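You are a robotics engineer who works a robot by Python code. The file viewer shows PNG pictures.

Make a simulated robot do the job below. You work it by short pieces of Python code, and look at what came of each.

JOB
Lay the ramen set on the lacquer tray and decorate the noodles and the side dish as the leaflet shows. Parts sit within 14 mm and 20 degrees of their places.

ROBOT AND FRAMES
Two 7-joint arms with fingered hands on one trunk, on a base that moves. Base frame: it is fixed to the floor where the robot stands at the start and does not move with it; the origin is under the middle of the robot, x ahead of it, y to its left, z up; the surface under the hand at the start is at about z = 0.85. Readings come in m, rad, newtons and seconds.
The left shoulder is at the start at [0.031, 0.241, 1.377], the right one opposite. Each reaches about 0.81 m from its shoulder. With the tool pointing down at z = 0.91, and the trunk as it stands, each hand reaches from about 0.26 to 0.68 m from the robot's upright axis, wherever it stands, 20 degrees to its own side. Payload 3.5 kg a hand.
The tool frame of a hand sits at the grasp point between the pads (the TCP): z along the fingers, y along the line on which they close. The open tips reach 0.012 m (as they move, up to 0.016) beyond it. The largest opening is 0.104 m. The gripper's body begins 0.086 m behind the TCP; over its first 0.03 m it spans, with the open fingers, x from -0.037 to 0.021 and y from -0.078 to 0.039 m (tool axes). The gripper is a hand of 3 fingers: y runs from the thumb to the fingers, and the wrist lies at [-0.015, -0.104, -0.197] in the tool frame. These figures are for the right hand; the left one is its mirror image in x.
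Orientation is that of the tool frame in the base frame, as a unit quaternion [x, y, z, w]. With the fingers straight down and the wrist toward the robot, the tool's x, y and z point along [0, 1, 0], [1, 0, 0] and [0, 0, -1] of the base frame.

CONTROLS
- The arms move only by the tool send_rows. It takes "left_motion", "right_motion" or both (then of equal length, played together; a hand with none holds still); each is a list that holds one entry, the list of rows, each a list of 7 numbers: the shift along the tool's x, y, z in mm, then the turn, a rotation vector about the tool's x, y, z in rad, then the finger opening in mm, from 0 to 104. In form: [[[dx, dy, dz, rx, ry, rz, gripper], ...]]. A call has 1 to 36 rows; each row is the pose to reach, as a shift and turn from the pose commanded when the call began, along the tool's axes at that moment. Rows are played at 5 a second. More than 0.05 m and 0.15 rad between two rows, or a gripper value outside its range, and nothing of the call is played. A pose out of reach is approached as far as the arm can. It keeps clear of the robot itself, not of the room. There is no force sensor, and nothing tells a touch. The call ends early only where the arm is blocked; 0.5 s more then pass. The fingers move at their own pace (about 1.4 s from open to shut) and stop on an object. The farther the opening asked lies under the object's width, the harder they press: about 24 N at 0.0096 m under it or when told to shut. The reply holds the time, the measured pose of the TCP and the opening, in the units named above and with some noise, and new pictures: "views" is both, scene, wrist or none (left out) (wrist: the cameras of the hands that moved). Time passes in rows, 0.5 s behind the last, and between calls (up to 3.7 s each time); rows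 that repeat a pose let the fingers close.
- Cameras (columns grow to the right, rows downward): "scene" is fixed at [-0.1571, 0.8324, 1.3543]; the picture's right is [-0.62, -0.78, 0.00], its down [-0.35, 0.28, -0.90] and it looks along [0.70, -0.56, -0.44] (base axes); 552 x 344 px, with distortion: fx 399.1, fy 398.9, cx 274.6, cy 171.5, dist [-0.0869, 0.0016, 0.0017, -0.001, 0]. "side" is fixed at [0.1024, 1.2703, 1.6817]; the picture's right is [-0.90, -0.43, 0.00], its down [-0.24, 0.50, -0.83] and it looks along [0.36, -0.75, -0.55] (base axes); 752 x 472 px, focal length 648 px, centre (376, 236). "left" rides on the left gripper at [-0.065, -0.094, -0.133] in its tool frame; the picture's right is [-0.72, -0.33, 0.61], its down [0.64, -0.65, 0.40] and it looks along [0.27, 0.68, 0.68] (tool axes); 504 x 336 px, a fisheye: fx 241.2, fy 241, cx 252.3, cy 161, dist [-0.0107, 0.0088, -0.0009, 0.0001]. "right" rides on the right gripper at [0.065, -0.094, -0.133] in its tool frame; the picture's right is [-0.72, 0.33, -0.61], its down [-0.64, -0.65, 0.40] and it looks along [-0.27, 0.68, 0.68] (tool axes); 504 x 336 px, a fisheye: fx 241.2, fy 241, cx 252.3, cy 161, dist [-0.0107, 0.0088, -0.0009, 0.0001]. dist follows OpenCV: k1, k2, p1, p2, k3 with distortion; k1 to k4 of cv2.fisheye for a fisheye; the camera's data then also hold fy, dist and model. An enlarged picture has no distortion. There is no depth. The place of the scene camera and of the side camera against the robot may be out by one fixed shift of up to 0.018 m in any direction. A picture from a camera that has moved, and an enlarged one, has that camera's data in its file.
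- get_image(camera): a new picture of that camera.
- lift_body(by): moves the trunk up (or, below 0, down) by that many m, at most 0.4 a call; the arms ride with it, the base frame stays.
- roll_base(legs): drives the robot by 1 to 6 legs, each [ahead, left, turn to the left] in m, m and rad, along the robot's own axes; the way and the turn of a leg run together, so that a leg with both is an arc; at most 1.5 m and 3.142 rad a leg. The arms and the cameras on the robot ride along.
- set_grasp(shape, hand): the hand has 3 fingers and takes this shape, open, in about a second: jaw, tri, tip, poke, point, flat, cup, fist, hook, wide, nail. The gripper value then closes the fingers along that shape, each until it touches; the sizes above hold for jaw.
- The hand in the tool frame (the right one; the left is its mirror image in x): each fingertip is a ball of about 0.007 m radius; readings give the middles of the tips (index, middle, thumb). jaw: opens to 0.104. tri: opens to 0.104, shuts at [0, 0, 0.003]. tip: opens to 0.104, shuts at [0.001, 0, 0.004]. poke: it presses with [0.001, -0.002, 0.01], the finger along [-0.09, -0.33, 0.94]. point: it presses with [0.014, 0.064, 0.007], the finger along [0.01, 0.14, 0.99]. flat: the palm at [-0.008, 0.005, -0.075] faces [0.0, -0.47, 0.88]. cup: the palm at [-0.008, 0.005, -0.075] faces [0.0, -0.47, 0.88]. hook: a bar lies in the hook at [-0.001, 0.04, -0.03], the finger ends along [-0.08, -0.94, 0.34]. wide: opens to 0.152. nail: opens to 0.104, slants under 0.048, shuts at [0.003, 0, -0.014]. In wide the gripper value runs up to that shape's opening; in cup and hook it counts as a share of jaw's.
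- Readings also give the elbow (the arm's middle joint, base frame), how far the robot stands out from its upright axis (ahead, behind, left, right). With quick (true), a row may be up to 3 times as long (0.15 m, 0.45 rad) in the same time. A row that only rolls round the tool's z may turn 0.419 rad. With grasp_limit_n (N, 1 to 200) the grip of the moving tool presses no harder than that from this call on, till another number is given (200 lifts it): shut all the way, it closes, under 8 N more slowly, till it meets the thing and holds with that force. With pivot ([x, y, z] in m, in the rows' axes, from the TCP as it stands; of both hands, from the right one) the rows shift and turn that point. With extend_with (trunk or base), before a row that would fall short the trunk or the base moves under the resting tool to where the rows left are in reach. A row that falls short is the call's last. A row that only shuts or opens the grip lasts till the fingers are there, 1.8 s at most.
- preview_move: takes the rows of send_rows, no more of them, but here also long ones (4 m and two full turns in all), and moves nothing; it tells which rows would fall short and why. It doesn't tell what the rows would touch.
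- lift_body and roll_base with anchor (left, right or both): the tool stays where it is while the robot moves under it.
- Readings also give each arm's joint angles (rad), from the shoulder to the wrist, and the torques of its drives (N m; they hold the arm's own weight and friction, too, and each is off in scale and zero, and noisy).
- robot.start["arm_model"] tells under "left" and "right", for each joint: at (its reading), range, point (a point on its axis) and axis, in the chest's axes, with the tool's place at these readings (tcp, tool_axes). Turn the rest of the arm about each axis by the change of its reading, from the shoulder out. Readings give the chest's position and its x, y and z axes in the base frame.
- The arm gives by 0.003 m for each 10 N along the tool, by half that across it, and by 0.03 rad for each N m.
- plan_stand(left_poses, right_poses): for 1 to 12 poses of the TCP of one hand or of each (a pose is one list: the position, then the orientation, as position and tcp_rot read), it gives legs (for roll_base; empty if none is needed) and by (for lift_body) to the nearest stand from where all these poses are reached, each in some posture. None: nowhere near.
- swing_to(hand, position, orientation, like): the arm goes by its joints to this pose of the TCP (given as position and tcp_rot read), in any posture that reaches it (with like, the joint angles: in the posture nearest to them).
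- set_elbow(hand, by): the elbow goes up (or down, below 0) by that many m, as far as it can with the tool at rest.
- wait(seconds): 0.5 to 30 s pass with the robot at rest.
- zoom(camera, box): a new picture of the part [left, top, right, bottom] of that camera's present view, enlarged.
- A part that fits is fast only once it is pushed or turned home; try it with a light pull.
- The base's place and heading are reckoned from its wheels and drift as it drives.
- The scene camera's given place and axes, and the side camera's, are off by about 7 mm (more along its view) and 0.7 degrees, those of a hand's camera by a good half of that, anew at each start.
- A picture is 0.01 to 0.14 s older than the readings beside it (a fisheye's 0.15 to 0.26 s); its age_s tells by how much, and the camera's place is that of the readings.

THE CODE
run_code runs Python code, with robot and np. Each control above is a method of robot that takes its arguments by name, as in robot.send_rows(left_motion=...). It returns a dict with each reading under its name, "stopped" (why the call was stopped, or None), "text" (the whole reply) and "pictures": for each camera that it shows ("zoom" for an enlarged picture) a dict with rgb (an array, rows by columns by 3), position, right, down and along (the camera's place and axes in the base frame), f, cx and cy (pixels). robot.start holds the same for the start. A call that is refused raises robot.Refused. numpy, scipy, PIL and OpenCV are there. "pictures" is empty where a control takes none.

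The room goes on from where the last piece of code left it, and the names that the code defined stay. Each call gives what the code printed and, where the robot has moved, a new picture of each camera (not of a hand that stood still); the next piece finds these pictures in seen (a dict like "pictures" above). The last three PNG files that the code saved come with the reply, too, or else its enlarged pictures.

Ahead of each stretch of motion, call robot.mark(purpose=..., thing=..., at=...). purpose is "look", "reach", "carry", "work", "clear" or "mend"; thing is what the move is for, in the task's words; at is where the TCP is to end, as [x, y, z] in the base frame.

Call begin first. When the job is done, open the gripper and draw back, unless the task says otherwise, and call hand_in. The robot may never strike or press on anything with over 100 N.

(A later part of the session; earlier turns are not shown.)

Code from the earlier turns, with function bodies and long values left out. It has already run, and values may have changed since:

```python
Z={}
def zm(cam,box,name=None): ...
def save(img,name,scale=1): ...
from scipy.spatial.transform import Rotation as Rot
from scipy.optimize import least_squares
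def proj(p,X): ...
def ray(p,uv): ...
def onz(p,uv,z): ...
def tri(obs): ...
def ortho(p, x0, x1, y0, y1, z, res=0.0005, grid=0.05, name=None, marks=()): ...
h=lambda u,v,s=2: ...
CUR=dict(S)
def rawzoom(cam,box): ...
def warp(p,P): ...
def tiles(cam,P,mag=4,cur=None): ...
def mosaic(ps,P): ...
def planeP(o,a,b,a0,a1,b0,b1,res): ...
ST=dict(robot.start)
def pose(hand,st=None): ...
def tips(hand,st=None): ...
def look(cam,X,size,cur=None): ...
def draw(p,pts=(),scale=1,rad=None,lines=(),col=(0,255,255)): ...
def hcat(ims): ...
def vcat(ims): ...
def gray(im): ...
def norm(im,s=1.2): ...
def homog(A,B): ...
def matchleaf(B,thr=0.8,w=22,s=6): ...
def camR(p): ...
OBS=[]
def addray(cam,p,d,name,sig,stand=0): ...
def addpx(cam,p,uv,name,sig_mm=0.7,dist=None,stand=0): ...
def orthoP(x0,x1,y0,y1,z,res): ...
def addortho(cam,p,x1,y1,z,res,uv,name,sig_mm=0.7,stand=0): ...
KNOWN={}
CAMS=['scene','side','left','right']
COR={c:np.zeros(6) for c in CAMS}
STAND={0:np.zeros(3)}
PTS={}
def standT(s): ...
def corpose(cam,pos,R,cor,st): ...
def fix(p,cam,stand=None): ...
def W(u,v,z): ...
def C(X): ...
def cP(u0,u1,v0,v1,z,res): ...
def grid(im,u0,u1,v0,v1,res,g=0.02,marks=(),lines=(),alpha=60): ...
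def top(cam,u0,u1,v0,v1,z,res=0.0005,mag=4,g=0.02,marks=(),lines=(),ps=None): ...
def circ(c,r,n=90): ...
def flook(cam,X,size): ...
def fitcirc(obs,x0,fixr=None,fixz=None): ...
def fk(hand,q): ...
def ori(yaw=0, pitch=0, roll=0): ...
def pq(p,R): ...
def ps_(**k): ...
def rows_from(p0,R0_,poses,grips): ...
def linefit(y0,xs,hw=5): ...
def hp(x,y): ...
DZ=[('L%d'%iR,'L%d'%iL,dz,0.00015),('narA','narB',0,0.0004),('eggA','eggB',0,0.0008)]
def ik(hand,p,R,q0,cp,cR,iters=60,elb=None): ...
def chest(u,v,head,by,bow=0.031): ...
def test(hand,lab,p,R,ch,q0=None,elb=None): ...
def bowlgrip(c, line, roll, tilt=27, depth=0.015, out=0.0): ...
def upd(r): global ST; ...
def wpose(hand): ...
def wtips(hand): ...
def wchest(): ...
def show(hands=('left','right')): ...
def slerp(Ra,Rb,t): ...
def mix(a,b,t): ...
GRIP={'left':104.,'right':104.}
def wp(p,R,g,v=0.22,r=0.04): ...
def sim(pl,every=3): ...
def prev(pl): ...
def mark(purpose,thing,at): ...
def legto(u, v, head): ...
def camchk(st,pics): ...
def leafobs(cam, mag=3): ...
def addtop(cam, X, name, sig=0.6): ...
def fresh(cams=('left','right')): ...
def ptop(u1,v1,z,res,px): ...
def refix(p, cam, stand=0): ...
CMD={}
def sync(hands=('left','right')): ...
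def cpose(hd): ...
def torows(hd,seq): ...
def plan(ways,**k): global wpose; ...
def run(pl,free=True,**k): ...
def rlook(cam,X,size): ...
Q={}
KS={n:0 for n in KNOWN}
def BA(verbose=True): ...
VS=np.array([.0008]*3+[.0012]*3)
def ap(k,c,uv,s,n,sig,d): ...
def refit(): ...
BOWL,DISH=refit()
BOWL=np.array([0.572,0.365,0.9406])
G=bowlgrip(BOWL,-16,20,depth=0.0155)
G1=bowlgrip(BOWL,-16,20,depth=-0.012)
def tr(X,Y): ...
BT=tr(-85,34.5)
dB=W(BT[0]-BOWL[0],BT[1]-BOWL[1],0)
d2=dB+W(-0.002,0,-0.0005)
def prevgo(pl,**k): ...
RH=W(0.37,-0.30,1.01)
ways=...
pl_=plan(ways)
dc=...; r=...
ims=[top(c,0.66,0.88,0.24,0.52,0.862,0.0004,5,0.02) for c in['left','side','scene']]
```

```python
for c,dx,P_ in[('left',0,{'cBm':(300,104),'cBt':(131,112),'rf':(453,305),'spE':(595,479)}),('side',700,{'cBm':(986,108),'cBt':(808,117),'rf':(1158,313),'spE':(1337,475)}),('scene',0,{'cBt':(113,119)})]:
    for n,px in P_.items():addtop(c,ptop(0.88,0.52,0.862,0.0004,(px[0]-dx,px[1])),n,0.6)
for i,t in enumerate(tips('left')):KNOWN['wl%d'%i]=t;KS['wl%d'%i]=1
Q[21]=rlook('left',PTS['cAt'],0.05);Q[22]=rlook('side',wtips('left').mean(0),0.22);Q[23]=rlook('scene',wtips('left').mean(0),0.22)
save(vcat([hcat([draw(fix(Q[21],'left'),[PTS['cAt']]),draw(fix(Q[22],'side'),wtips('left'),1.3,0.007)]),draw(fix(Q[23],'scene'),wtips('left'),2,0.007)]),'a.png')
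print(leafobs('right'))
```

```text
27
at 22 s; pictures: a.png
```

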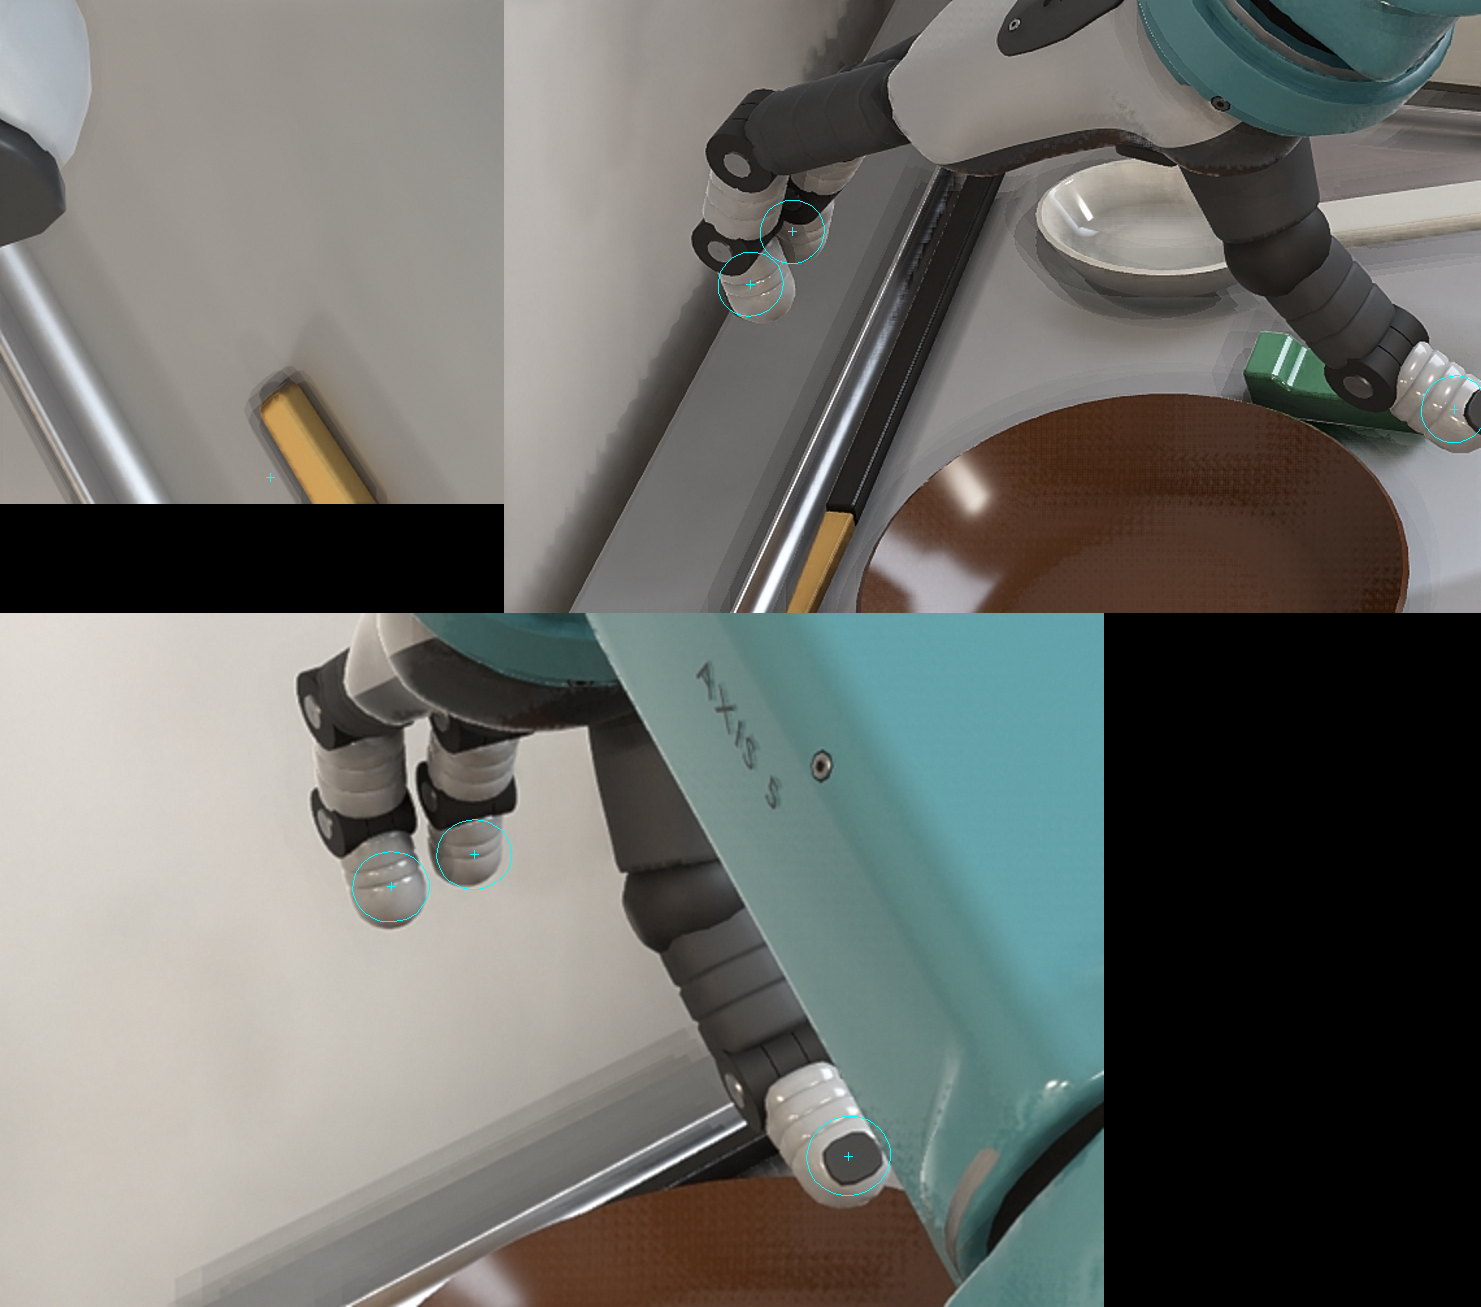

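```python
def mount(hd):
    s=1 if hd=='right' else -1
    al=np.array([-0.2688*s,0.6834,0.6788]);ri=np.array([-0.7191,0.3266*s,-0.6134*s]);al/=np.linalg.norm(al);ri-=al*(ri@al);ri/=np.linalg.norm(ri)
    return np.array([0.0653*s,-0.0937,-0.1326]),np.stack([ri,np.cross(al,ri),al],1)
new=[]
for o in OBS:
    if o[0] in('left','right') and o[5] in[o[0]+str(i) for i in range(3)]:
        i=int(o[5][-1]);n='self%s%d'%(o[0],i);KNOWN[n]=np.array([[.006,.0585,.003],[-.011,.059,.004],[0,-.0595,.002]][i])*[1 if o[0]=='right' else -1,1,1];KS[n]=0
        new.append((o[0],0,*mount(o[0]),o[4],n,o[6]))
    else:new.append(o)
OBS[:]=new
addpx('left',Q[21],(274,397),'cAt',0.6,0.22,1)
addpx('side',Q[22],((763-504)/1.3,291/1.3),'wl1',1.2,1.1);addpx('scene',Q[23],(388/2,(892-613)/2),'wl1',1.2,0.9);addpx('scene',Q[23],(466/2,(851-613)/2),'wl0',1.2,0.9)
VIEW={}
def BA(verbose=True):
    from collections import Counter
    cnt=Counter(o[5] for o in OBS);obs=[o for o in OBS if cnt[o[5]]>1 or o[5] in KNOWN]
    names=sorted({o[5] for o in obs if o[5] not in KNOWN});ni={n:i for i,n in enumerate(names)}
    sts=sorted({o[1] for o in obs}-{0});si={s:i for i,s in enumerate(sts)}
    X0=[]
    for n in names:
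        A=np.zeros((3,3));b=np.zeros(3)
        for o in obs:
            if o[5]==n:
                pos,R=corpose(o[0],o[2],o[3],COR[o[0]],STAND.get(o[1],np.zeros(3)));d=R@o[4];M=np.eye(3)-np.outer(d,d);A+=M;b+=M@pos
        X0.append(PTS[n] if n in PTS else np.linalg.solve(A+1e-9*np.eye(3),b))
    ci=np.array([CAMS.index(o[0]) for o in obs]);sx=np.array([si[o[1]]+1 if (o[1] and o[0] in('left','right')) else 0 for o in obs])
    kx=np.array([si[KS[o[5]]]+1 if KS.get(o[5],0) else 0 for o in obs])
    keys=[(o[0],)+tuple(np.round(o[2],4)) if o[0] in('left','right') and not o[5].startswith('self') else None for o in obs]
    uk=sorted({k for k in keys if k});vi=np.array([uk.index(k)+1 if k else 0 for k in keys]);nv=len(uk)
    P=np.array([o[2] for o in obs]);Rs=np.array([o[3] for o in obs]);D=np.array([o[4] for o in obs]);sg=np.array([o[6] for o in obs])
    E1=np.cross(D,[0.03,1,0.02]);E1/=np.linalg.norm(E1,axis=1)[:,None];E2=np.cross(D,E1)
    pi=np.array([ni.get(o[5],-1) for o in obs]);K=np.array([KNOWN.get(o[5],np.zeros(3)) for o in obs])
    pr=np.array([[.012]*3+[.012]*3]*2+[[.003]*3+[.005]*3]*2)
    ns=len(sts);o1=24+3*ns;o2=o1+6*nv
    def f(x):
        c=x[:24].reshape(4,6);s=np.vstack([np.zeros(3),x[24:o1].reshape(-1,3)]);V=np.vstack([np.zeros(6),x[o1:o2].reshape(-1,6)]);X=x[o2:].reshape(-1,3)
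        k=s[kx];cs,sn=np.cos(k[:,2]),np.sin(k[:,2]);Kw=np.c_[cs*K[:,0]-sn*K[:,1]+k[:,0],sn*K[:,0]+cs*K[:,1]+k[:,1],K[:,2]]
        Wp=np.where((pi>=0)[:,None],X[pi],Kw)
        ss=s[sx];w=Wp-np.c_[ss[:,:2],np.zeros(len(ss))];cs,sn=np.cos(ss[:,2]),np.sin(ss[:,2])
        w=np.c_[cs*w[:,0]+sn*w[:,1],-sn*w[:,0]+cs*w[:,1],w[:,2]]
        v=np.einsum('nji,nj->ni',Rs,w-P)-c[ci,:3]-V[vi,:3]
        v=np.einsum('nji,nj->ni',Rot.from_rotvec(c[:,3:]).as_matrix()[ci],v);v=v-np.cross(V[vi,3:],v);v/=np.linalg.norm(v,axis=1)[:,None]
        return np.r_[(v*E1).sum(1)/sg,(v*E2).sum(1)/sg,(c/pr).ravel(),(s[1:]/[.03,.03,.04]).ravel(),(V[1:]/VS).ravel(),[(X[ni[a]][2]-X[ni[b]][2]-d)/s_ for a,b,d,s_ in DZ]]
    x0=np.r_[np.concatenate([COR[c] for c in CAMS]),np.array([STAND.get(s,np.zeros(3)) for s in sts]).ravel(),np.array([VIEW.get(k,np.zeros(6)) for k in uk]).ravel(),np.ravel(X0)]
    sol=least_squares(f,x0,loss='soft_l1',f_scale=2,x_scale=0.001,max_nfev=40);x=sol.x
    sd=np.sqrt(np.diag(np.linalg.inv(sol.jac.T@sol.jac+1e-6*np.eye(len(x)))))
    for i,c in enumerate(CAMS):
        COR[c]=x[6*i:6*i+6]
        if verbose:print(c,np.round(COR[c][:3]*1e3,1),np.round(np.degrees(COR[c][3:]),2),'sd',np.round(sd[6*i:6*i+3]*1e3,1),np.round(np.degrees(sd[6*i+3:6*i+6]),2))
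    for s,i in si.items():
        STAND[s]=x[24+3*i:27+3*i]
        if verbose:print('stand',s,np.round(STAND[s]*1e3,1),'sd',np.round(sd[24+3*i:27+3*i]*1e3,1))
    for n,i in ni.items():PTS[n]=x[o2+3*i:o2+3+3*i]
    for k,v in zip(uk,x[o1:o2].reshape(-1,6)):
        VIEW[k]=v
        if verbose:print('  view',k[0],np.round(k[1:],2),np.round(v*1e3,1))
    r=f(x);n=len(obs);e=np.hypot(r[:n],r[n:2*n])
    if verbose:print('rms',np.sqrt((e**2).mean()).round(2),[(obs[i][0],obs[i][5],float(round(e[i],1))) for i in np.argsort(-e)[:6]])
VS=np.array([.0012]*3+[.0015]*3)
BA()
for n in PTS:
    if n[0] not in 'Lk':print(n,np.round(C(PTS[n]),4))
def rigid(p,cam):
    q=dict(p)
    if cam in('left','right'):
        t,M=mount(cam);q['position']=CMD[cam][0]+CMD[cam][1]@t;q['right'],q['down'],q['along']=(CMD[cam][1]@M).T
    return q
def rawzoom(cam,box): return rigid(robot.zoom(camera=cam,box=[float(b) for b in box])['pictures']['zoom'],cam)
def fresh(cams=('left','right')):
    for c in cams: CUR[c]=rigid(robot.get_image(camera=c)['pictures'][c],c)
fresh()
BOWL0,DISH=refit()
pl20=fix(rigid(Q[20],'left'),'left')
dpx=[(478,112),(400,124),(600,143),(700,242),(743,400),(700,570),(600,675),(480,707),(205,420),(240,265)]
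print(fitcirc([(pl20,2,dpx)],[0.75,0.43,0.87,0.06],fixr=0.0625))
print(fitcirc([(pl20,2,dpx),(Z['dishscene'],2,[(161,410),(210,305),(400,187),(660,139),(850,184),(914,280),(840,408),(700,495),(450,550),(250,520)]),
    (Z['dishside'],1.5,[(195,400),(240,263),(400,135),(610,94),(800,135),(930,320),(850,502),(540,627),(300,575)])],[0.75,0.43,0.87,0.06]))
```

```text
scene [ -0.6 -11.3   4. ] [0.44 0.23 0.35] sd [1.7 1.3 1.7] [0.08 0.1  0.08]
side [ 1.2 -8.7 -1.4] [-0.1  -0.01  0.21] sd [2.4 1.3 2.2] [0.06 0.1  0.09]
left [-1.8 -1.7  2.8] [ 0.08  0.2  -0.17] sd [0.6 0.6 0.8] [0.11 0.11 0.09]
right [-1.1 -0.3 -2. ] [-0.04 -0.17  0.16] sd [0.6 0.7 0.9] [0.13 0.1  0.08]
stand 1 [-0.6 -3.4 -0. ] sd [0.9 1.2 1.6]
  view left [0.24 0.3  1.25] [ 1.6 -1.1  1.  -0.1  0.1  0.7]
  view left [0.29 0.08 1.25] [-0.2 -0.1 -0.9  0.4  0.5 -1.7]
  view left [0.34 0.73 1.02] [ 0.7 -0.   0.5  0.4  0.3  0.5]
  view left [0.52 0.56 1.08] [ 0.1  2.1 -1.  -0.8  0.  -0. ]
  view right [0.31 0.11 1.26] [ 1.7  2.3  0.2 -1.2 -0.2  1.3]
  view right [0.34 0.3  1.02] [ 0.3  0.8 -0.4 -0.4  0.4 -0.2]
  view right [ 0.35 -0.09  1.14] [-1.2 -0.5 -0.4  0.3 -0.5 -0.4]
  view right [ 0.36 -0.12  1.26] [-0.4  0.9 -0.5  0.2  0.2 -0.3]
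rms 0.42 [('side', 'right0', 2.3), ('scene', 'left1', 2.0), ('scene', 'gleft0', 1.8), ('side', 'wl1', 1.8), ('side', 'eggB', 1.8), ('left', 'selfleft2', 1.7)]
b1f [0.5005 0.4281 0.8587]
b1n [0.4427 0.4297 0.8596]
b2n [0.4453 0.3092 0.8591]
cAb [0.4466 0.4827 0.8599]
cAm [0.5856 0.4857 0.8597]
cAt [0.6548 0.4869 0.8587]
eggA [ 0.6348 -0.3285  0.8705]
eggB [ 0.4538 -0.471   0.8706]
narA [ 0.6444 -0.2559  0.8632]
narB [ 0.6567 -0.43    0.8632]
cBm [0.8381 0.4057 0.86  ]
cBt [0.836  0.4751 0.8586]
rf [0.7526 0.3455 0.8686]
spE [0.6811 0.302  0.8933]
(array([0.5716, 0.3668, 0.9408, 0.0985]), np.float64(1.62)) (array([0.7545, 0.4349, 0.8789, 0.0627]), np.float64(1.22))
(array([0.7556, 0.4325, 0.8778, 0.0625]), np.float64(0.48))
(array([0.7558, 0.4332, 0.8773, 0.0627]), np.float64(1.07))
at 22 s; pictures: none, as the robot has not moved
```

```python
DISH=np.array([0.7556,0.433,0.8778])
Rd=ori(-10);pd=W(DISH[0],DISH[1],0.8715)-Rd@[0.001,-0.0005,0]
mark('reach','side dish',pd)
pl_=plan({'left':[wp(pd,Rd,141,v=0.09)]},acc=0.3);pl_['left']+=[(pd,Rd,110.)]*2
r=run(pl_,free=False,grasp_limit_n=12);show(['left']);fresh(['left'])
dc=circ(W(*DISH),0.0625)
save(vcat([hcat([draw(flook('left',W(*DISH),0.2),wtips('left'),1.2,0.007,[dc]),draw(flook('side',W(*DISH)+[0,0,0.01],0.22),wtips('left'),1.3,0.007,[dc])]),draw(flook('scene',W(*DISH)+[0,0,0.01],0.22),wtips('left'),1.6,0.007,[dc])]),'a.png')
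```

```text
left 8 rows; off mm [-1.1  0.7  0.3] deg [0.2 0.  0. ] w 0.1329 elb [0.388 0.516 1.005]
t 29.2 stopped None base [-0.0498, 0.2246, 0.004] chest [0.064 0.21  1.178] bow 8.7
  left [0.7549 0.4326 0.8718] yaw -10.0 z [-0.003  0.001 -1.   ] wide w 0.1329 elbow [0.388 0.516 1.005] q [ 0.93  0.51 -0.21  1.16  0.49 -1.25  0.07]
    tips [[-6.2, 70.8, -4.7], [11.3, 73.5, -5.8], [0.9, -71.8, -5.8]] tq [12.9, 4.14, 2.86, 4.49, -0.02, 0.55, -0.03]
at 30 s; pictures: scene, left, side, a.png
```

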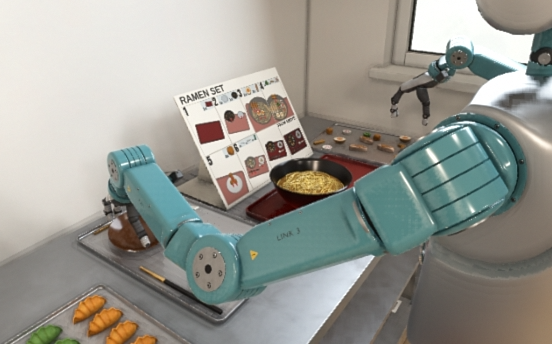

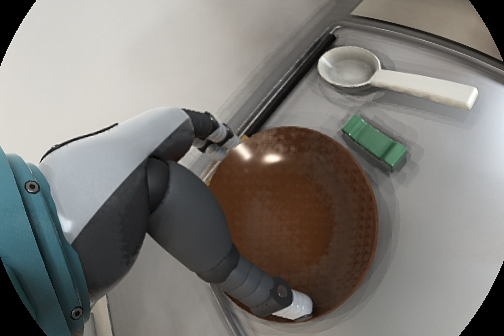

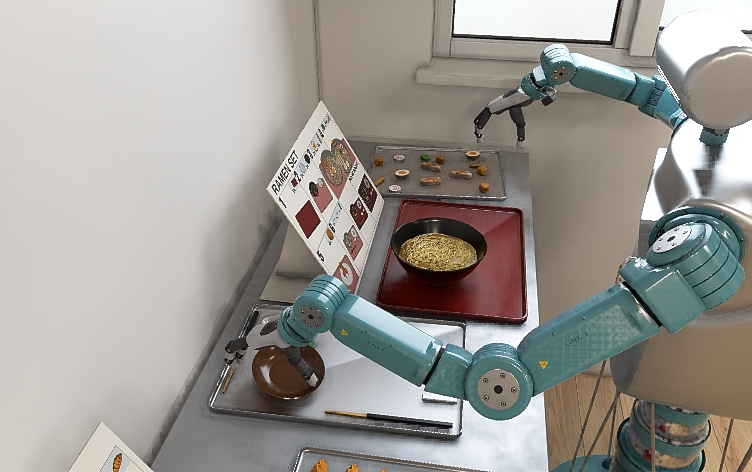

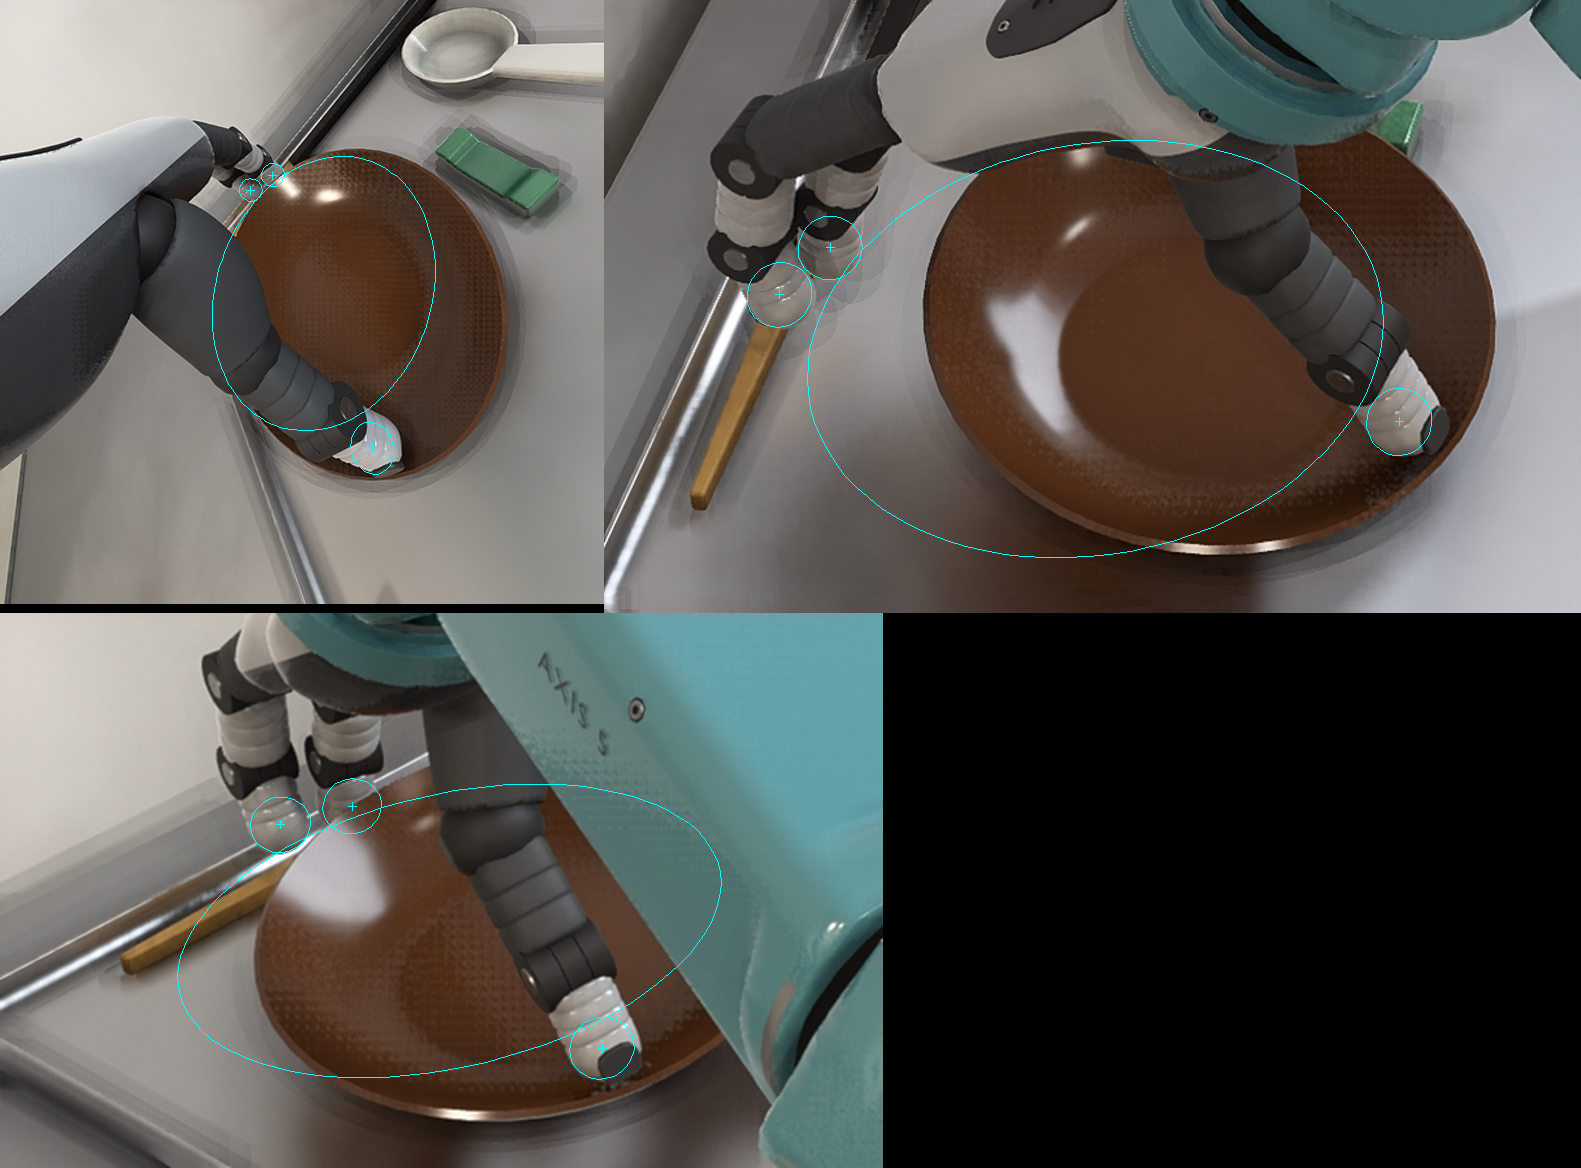

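```python
mark('mend','side dish',pd+[0,0,0.04])
GRIP['left']=133.
pl_=plan({'left':[wp(pd+[0,0,0.018],Rd,133,v=0.025,r=0.005),wp(pd+W(-0.02,0,0.04),Rd,150,v=0.08)]},acc=0.2)
r=run(pl_);show(['left']);fresh(['left'])
Z['d2l']=flook('left',W(DISH[0]-0.02,DISH[1],DISH[2]),0.2);Z['d2s']=flook('side',W(DISH[0]-0.02,DISH[1],DISH[2]),0.22);Z['d2c']=flook('scene',W(DISH[0]-0.02,DISH[1],DISH[2]),0.22)
save(draw(Z['d2l'],wtips('left'),2,0.007),'a.png');save(draw(Z['d2s'],wtips('left'),1.5,0.007),'b.png');save(draw(Z['d2c'],wtips('left'),2,0.007),'c.png')
```

```text
left 7 rows; off mm [ 0.1  1.4 -0.4] deg [-0.   0.2  0.1] w 0.1485 elb [0.386 0.531 1.006]
t 31.7 stopped None base [-0.0498, 0.2246, 0.004] chest [0.064 0.21  1.178] bow 8.7
  left [0.736  0.4334 0.9111] yaw -10.1 z [ 0.001  0.003 -1.   ] wide w 0.1485 elbow [0.386 0.531 1.006] q [ 0.91  0.55 -0.18  1.34  0.51 -1.39  0.12]
    tips [[-6.5, 80.7, -12.5], [10.9, 82.0, -11.9], [0.1, -83.1, -14.7]] tq [13.67, 4.64, 3.35, 4.71, 0.02, 0.52, -0.02]
at 32 s; pictures: scene, left, side, a.png, b.png, c.png
```

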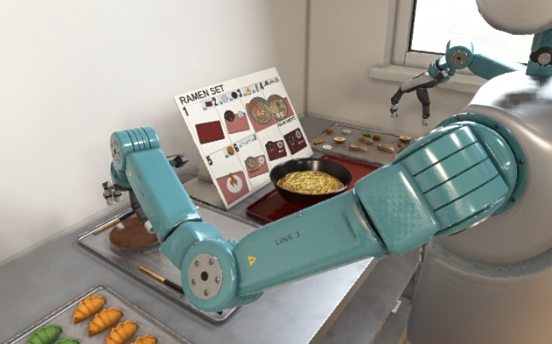

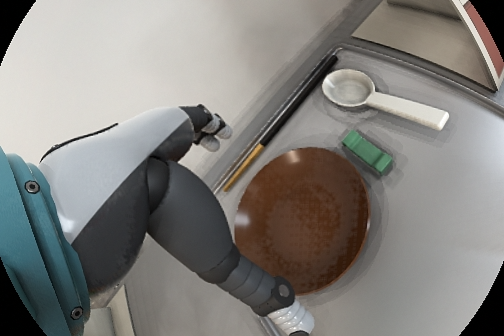

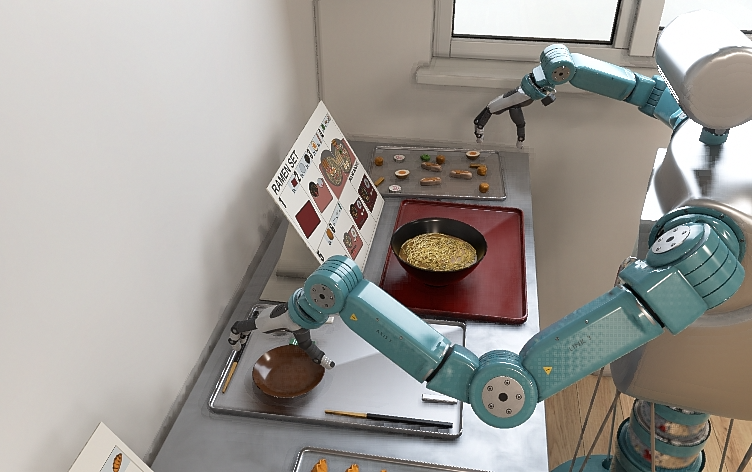

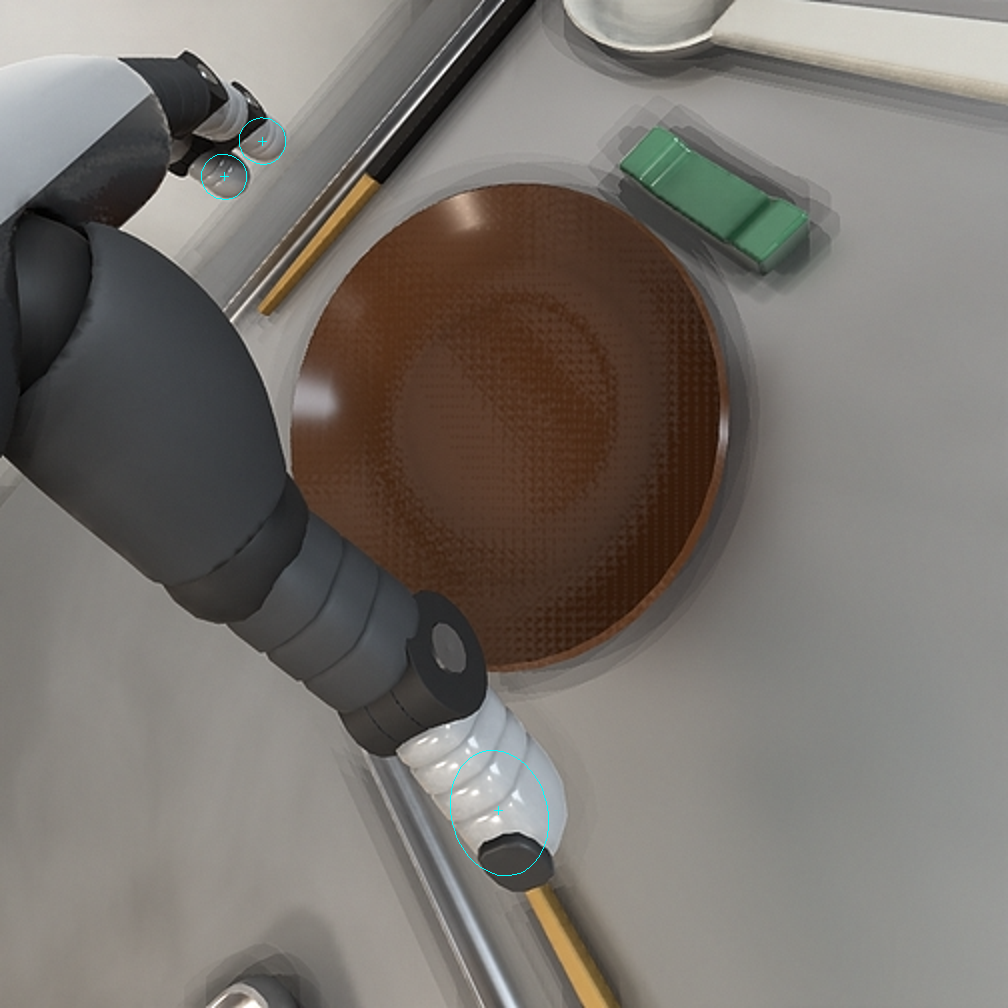

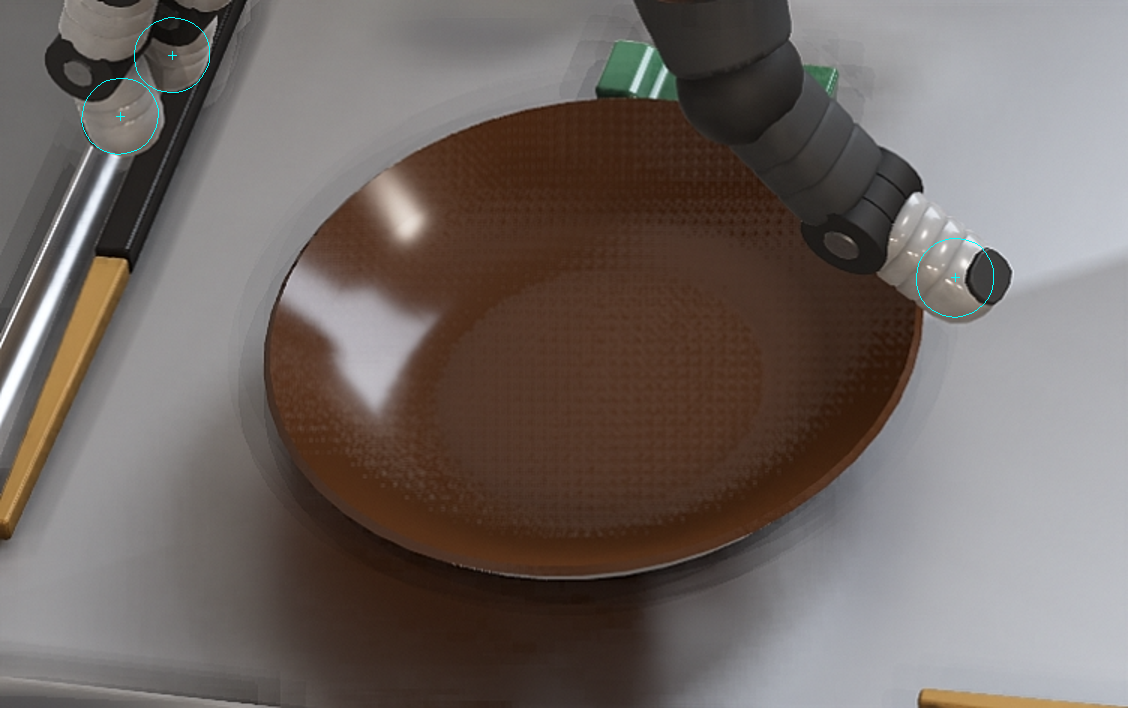

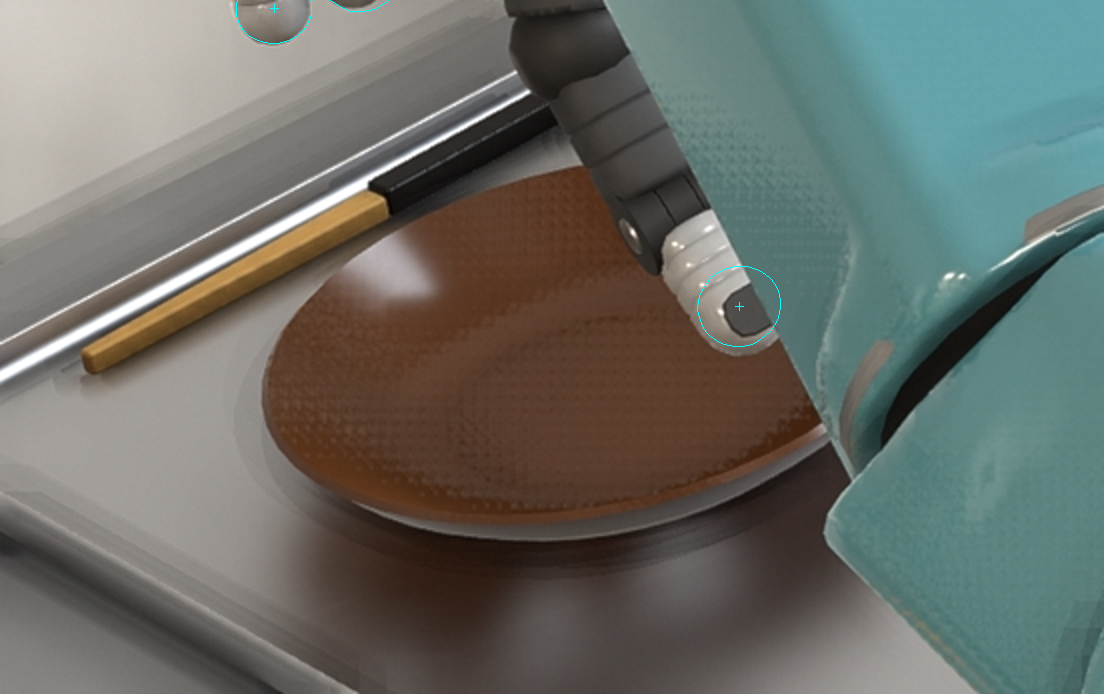

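```python
dl=[(520,184),(420,207),(340,288),(291,430),(620,208),(700,296),(729,410),(700,540),(620,636),(510,672)]
f1=fitcirc([(Z['d2l'],2,dl)],[0.73,0.43,0.877,0.06],fixr=0.0626,fixz=0.8778)
f2=fitcirc([(Z['d2l'],2,dl),(Z['d2s'],1.5,[(265,360),(310,235),(460,131),(620,98),(922,330),(860,450),(750,535),(570,576),(360,520)]),(Z['d2c'],2,[(262,395),(320,287),(440,207),(570,168),(340,495),(520,524),(700,490),(820,425)])],[0.73,0.43,0.877,0.06]);print(f1,f2)
DISH=np.r_[(f1[0][:2]+f2[0][:2])/2,0.8778]
Rd=ori(-10,1.5);pd=W(DISH[0],DISH[1],0.865)-ori(-10)@[0.001,0.001,0]
mark('mend','side dish',pd)
pl_=plan({'left':[wp(pd+[0,0,0.015],Rd,150,v=0.08,r=0.01),wp(pd,Rd,148,v=0.05)]},acc=0.3);pl_['left']+=[(pd,Rd,g) for g in(143,138,133,128,122,116)]
r=run(pl_,free=False,grasp_limit_n=12);show(['left']);fresh(['left'])
dc=circ(W(*DISH),0.0625)
save(vcat([hcat([draw(flook('left',W(*DISH),0.2),wtips('left'),1.2,0.007,[dc]),draw(flook('side',W(*DISH)+[0,0,0.01],0.22),wtips('left'),1.3,0.007,[dc])]),draw(flook('scene',W(*DISH)+[0,0,0.01],0.22),wtips('left'),1.6,0.007,[dc])]),'a.png')
```

```text
(array([0.732 , 0.4235, 0.8778, 0.0626]), np.float64(1.3)) (array([0.7321, 0.4244, 0.878 , 0.0626]), np.float64(2.82))
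left 11 rows; off mm [-0.8  1.   0.7] deg [-0.  -0.2  0. ] w 0.1262 elb [0.361 0.53  0.984]
t 36.4 stopped None base [-0.0498, 0.2246, 0.004] chest [0.064 0.21  1.178] bow 8.7
  left [0.7301 0.4241 0.8657] yaw -10.0 z [ 0.026 -0.007 -1.   ] wide w 0.1262 elbow [0.361 0.53  0.984] q [ 0.8   0.53 -0.18  1.35  0.48 -1.27  0.14]
    tips [[-6.5, 69.6, -3.7], [10.5, 66.7, -3.0], [0.4, -64.7, -0.9]] tq [11.22, 4.56, 3.27, 4.69, -0.04, 0.51, 0.06]
at 36 s; pictures: scene, left, side, a.png
```

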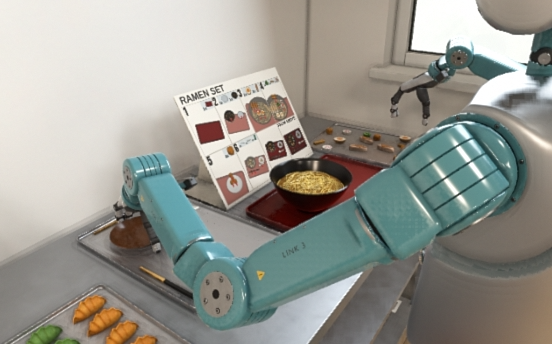

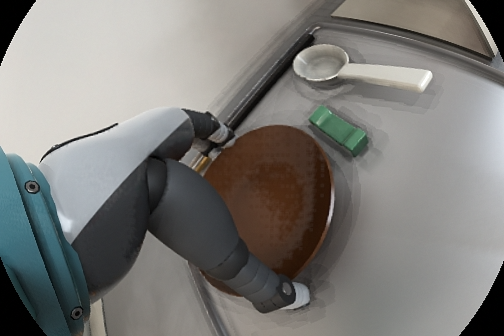

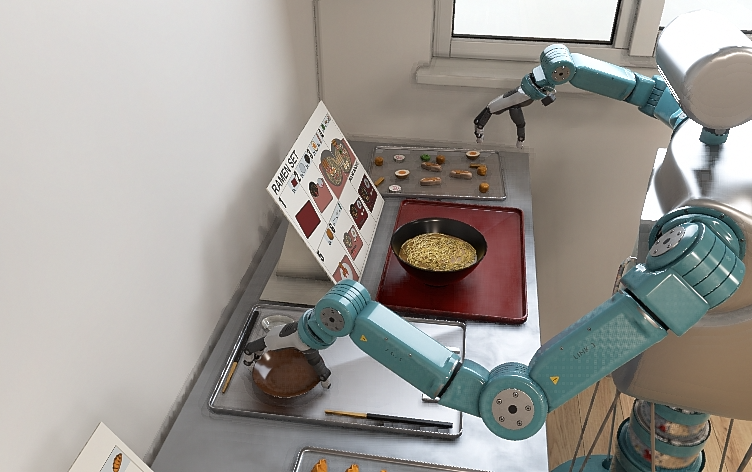

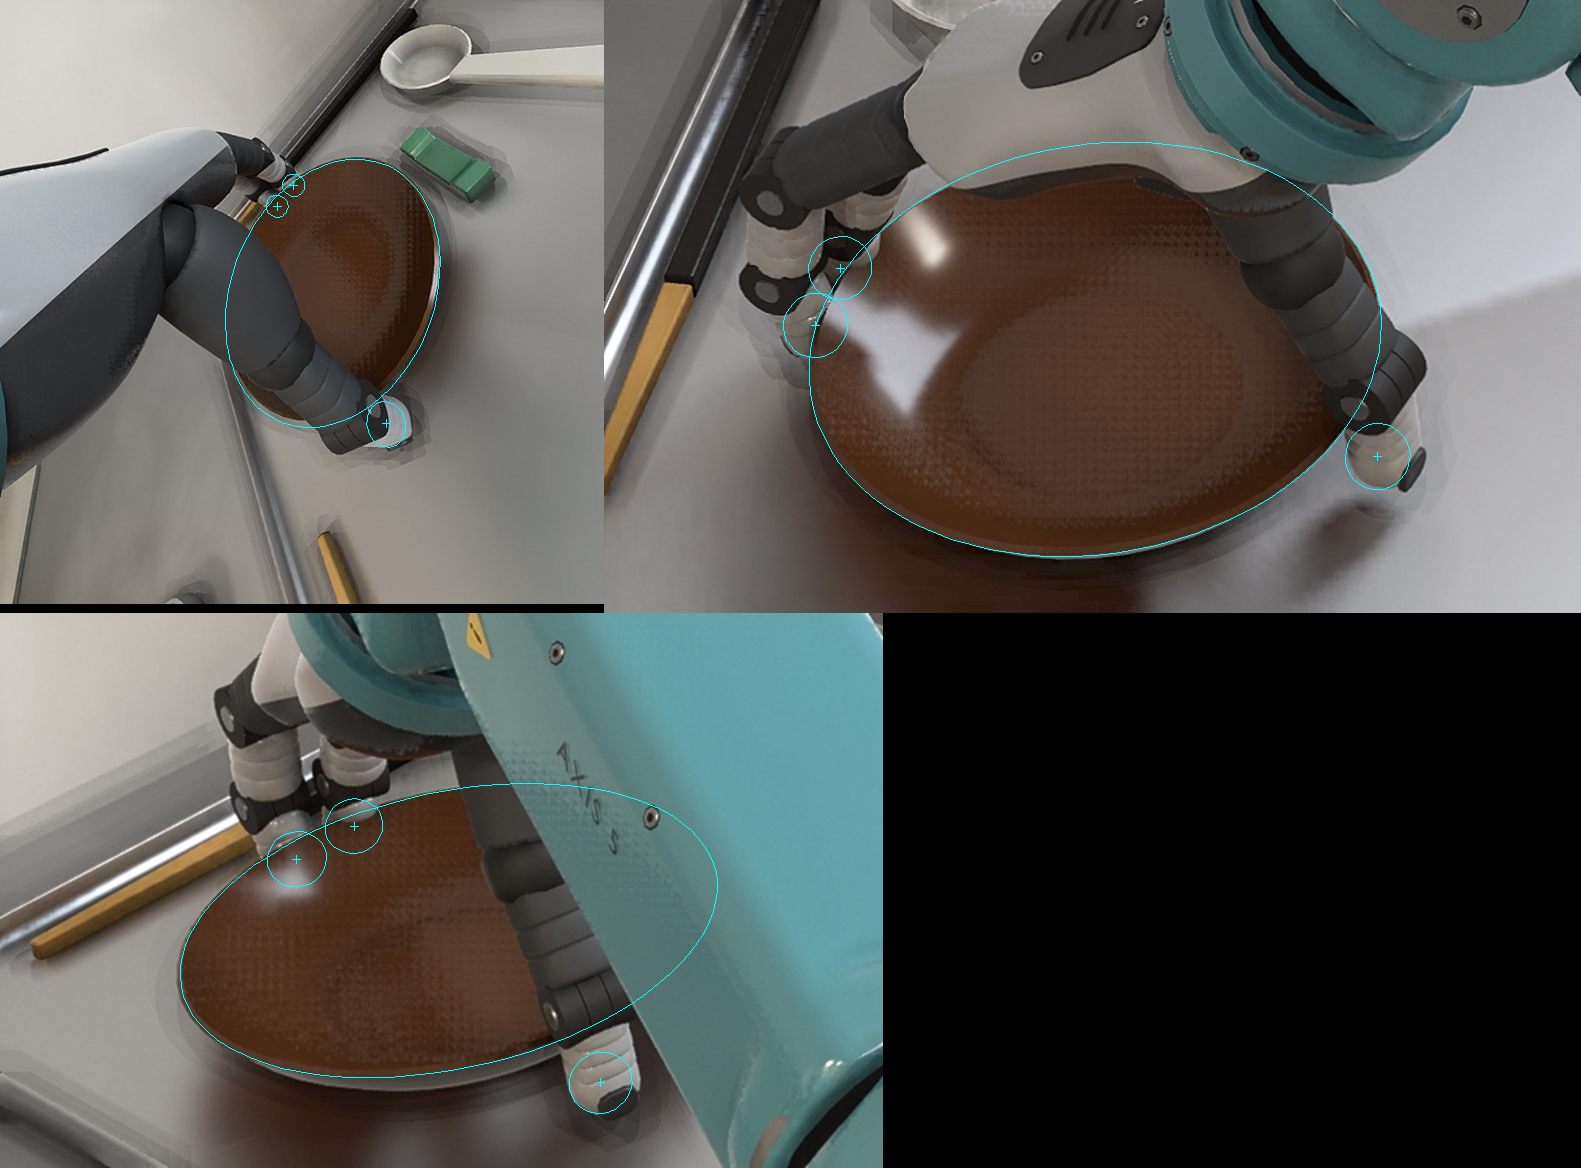

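```python
mark('carry','side dish',W(0.536,-0.116,0.865))
r=run(plan({'left':[wp(pd+[0,0,0.035],Rd,116,v=0.05)]},acc=0.2),free=False);show(['left']);fresh(['left'])
dc=circ(W(*DISH)+[0,0,0.035],0.0625)
save(hcat([draw(flook('left',W(*DISH)+[0,0,0.035],0.2),wtips('left'),1.2,0.007,[dc]),draw(flook('side',W(*DISH)+[0,0,0.04],0.22),wtips('left'),1.3,0.007,[dc])]),'a.png')
pl_=plan({'left':[wp(W(0.60,0.37,0.985),ori(-30,1.5),116,v=0.17,r=0.08),wp(W(0.43,-0.02,0.985),ori(-73,1.5),116,v=0.19)]},acc=0.3);prev(pl_);sim(pl_)
```

```text
left 5 rows; off mm [-0.5  0.3 -0.3] deg [-0.1 -0.1 -0.1] w 0.1252 elb [0.372 0.529 0.994]
t 37.7 stopped None base [-0.0498, 0.2246, 0.004] chest [0.064 0.21  1.178] bow 8.7
  left [0.7304 0.4234 0.8997] yaw -9.9 z [ 0.028 -0.006 -1.   ] wide w 0.1252 elbow [0.372 0.529 0.994] q [ 0.85  0.54 -0.18  1.39  0.49 -1.36  0.15]
    tips [[-6.4, 67.8, -4.2], [11.1, 66.4, -2.0], [0.4, -64.7, -0.9]] tq [13.8, 5.23, 3.77, 5.19, -0.01, 0.67, 0.03]
19 rows: every row is in reach
left 2 [0.686 0.405 0.929] g116 err 0.000 0.00 q [ 0.78  0.59 -0.15  1.63  0.58 -1.5   0.15] elb [0.36 0.55 0.99] wr [0.59 0.45 1.12]
left 5 [0.61  0.36  0.974] g116 err 0.000 0.00 q [ 0.74  0.6  -0.14  1.96  0.73 -1.7   0.17] elb [0.35 0.55 0.98] wr [0.52 0.43 1.17]
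left 8 [0.556 0.268 0.985] g116 err 0.000 0.00 q [ 0.82  0.47 -0.3   2.08  0.73 -1.79  0.22] elb [0.37 0.51 0.98] wr [0.48 0.35 1.18]
left 11 [0.511 0.167 0.985] g116 err 0.000 0.00 q [ 0.91  0.27 -0.51  2.04  0.68 -1.8   0.24] elb [0.38 0.44 0.98] wr [0.46 0.26 1.18]
left 14 [0.467 0.065 0.985] g116 err 0.000 0.00 q [ 0.99  0.06 -0.69  1.89  0.63 -1.73  0.21] elb [0.38 0.37 0.99] wr [0.43 0.17 1.18]
left 17 [ 0.434 -0.011  0.985] g116 err 0.000 0.00 q [ 1.06 -0.12 -0.79  1.68  0.63 -1.64  0.15] elb [0.37 0.32 1.01] wr [0.41 0.1  1.18]
left 18 [ 0.43  -0.02   0.985] g116 err 0.000 0.00 q [ 1.07 -0.14 -0.8   1.66  0.63 -1.63  0.14] elb [0.37 0.31 1.01] wr [0.41 0.09 1.18]
at 38 s; pictures: scene, left, side, a.png
```

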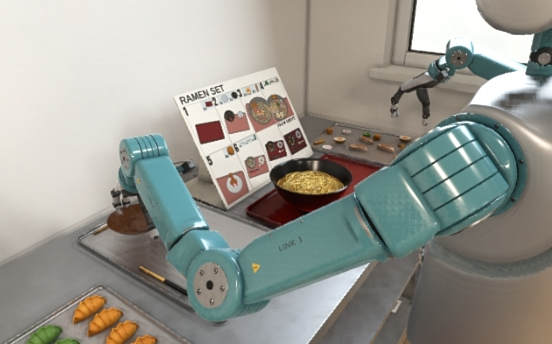

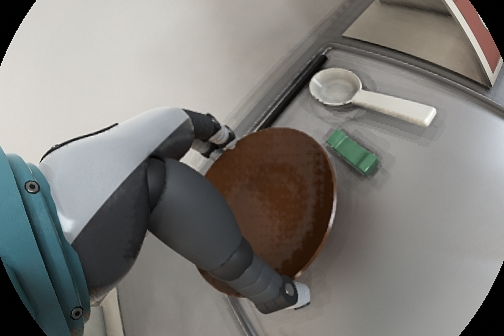

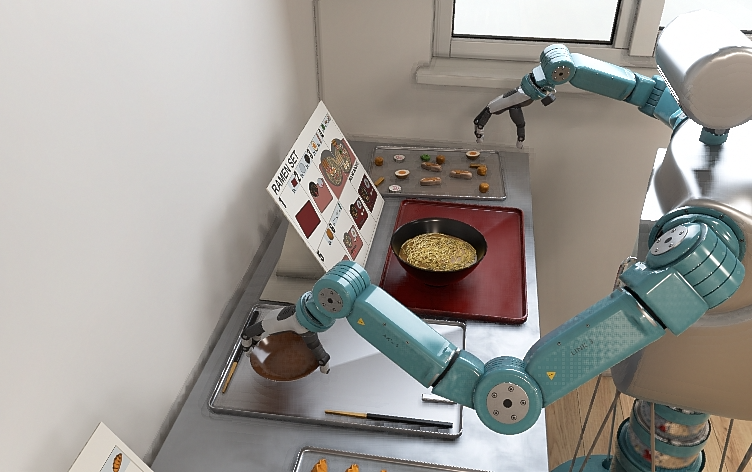

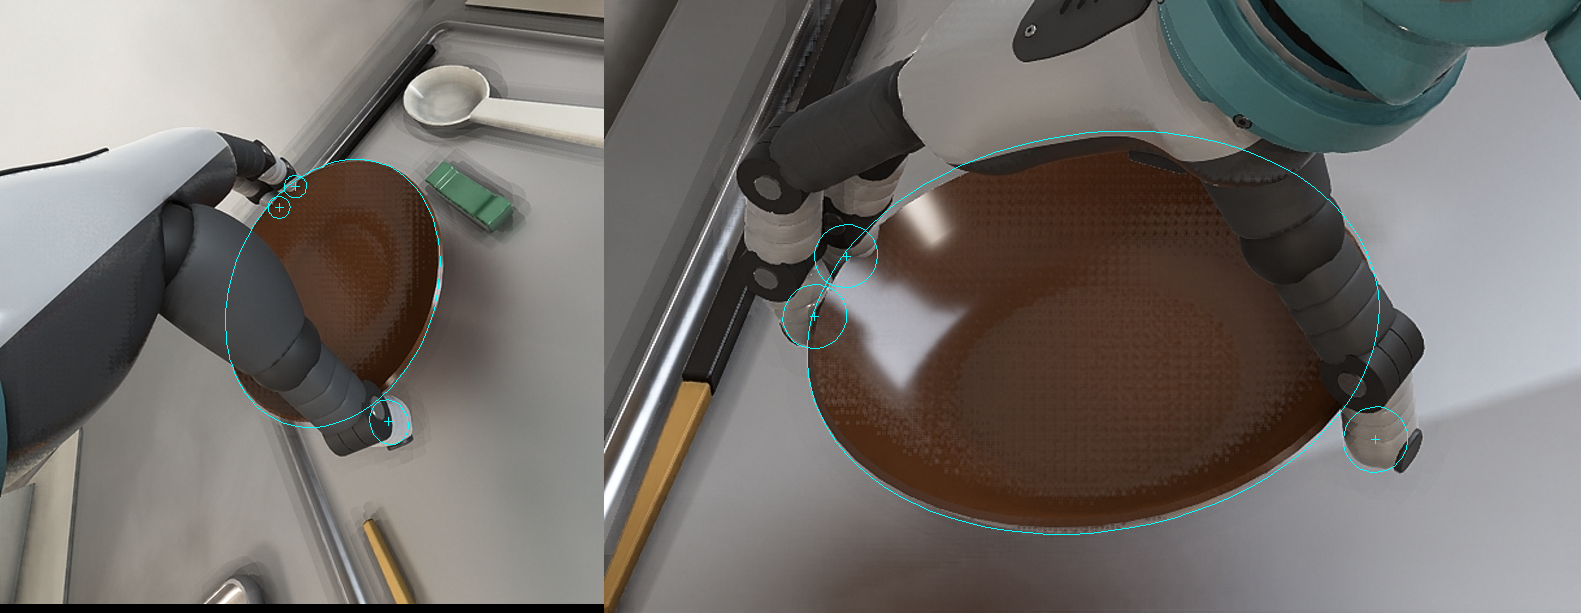

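```python
r=run(pl_,free=False);show(['left']);fresh(['left'])
if not r['stopped'] and ST['left_width']>0.121:
    r=upd(robot.set_elbow(hand='right',by=-0.11));show(['right']);print(ST['stands out'])
```

```text
left 19 rows; off mm [ 0.3 -0.5 -0.7] deg [-0.4 -0.1 -0.1] w 0.1241 elb [0.399 0.331 1.04 ]
t 41.9 stopped None base [-0.0498, 0.2246, 0.004] chest [0.065 0.21  1.178] bow 8.7
  left [ 0.4303 -0.0205  0.9843] yaw -72.9 z [ 0.008 -0.032 -0.999] wide w 0.1241 elbow [0.399 0.331 1.04 ] q [ 1.19 -0.03 -0.95  1.66  0.78 -1.51  0.28]
    tips [[-6.1, 68.0, -2.6], [11.1, 66.4, -2.0], [0.2, -66.6, -2.5]] tq [12.91, -2.88, 4.97, 3.83, -0.29, 0.86, 0.07]
t 43.3 stopped None base [-0.0498, 0.2246, 0.004] chest [0.064 0.21  1.178] bow 8.7
  right [ 0.3912 -0.2678  1.0094] yaw -11.5 z [ 0.001  0.003 -1.   ] jaw w 0.0791 elbow [ 0.079 -0.278  1.018] q [ 0.7   0.83 -0.    2.01  0.9  -1.75  0.28]
    tips [[5.8, 46.9, 4.3], [-11.2, 46.6, 3.9], [-0.3, -47.8, 3.2]] tq [9.34, 7.04, 3.3, 1.65, -0.15, 0.68, 0.21]
[0.574, 0.24, 0.303, 0.538]
at 43 s; pictures: scene, left, side
```

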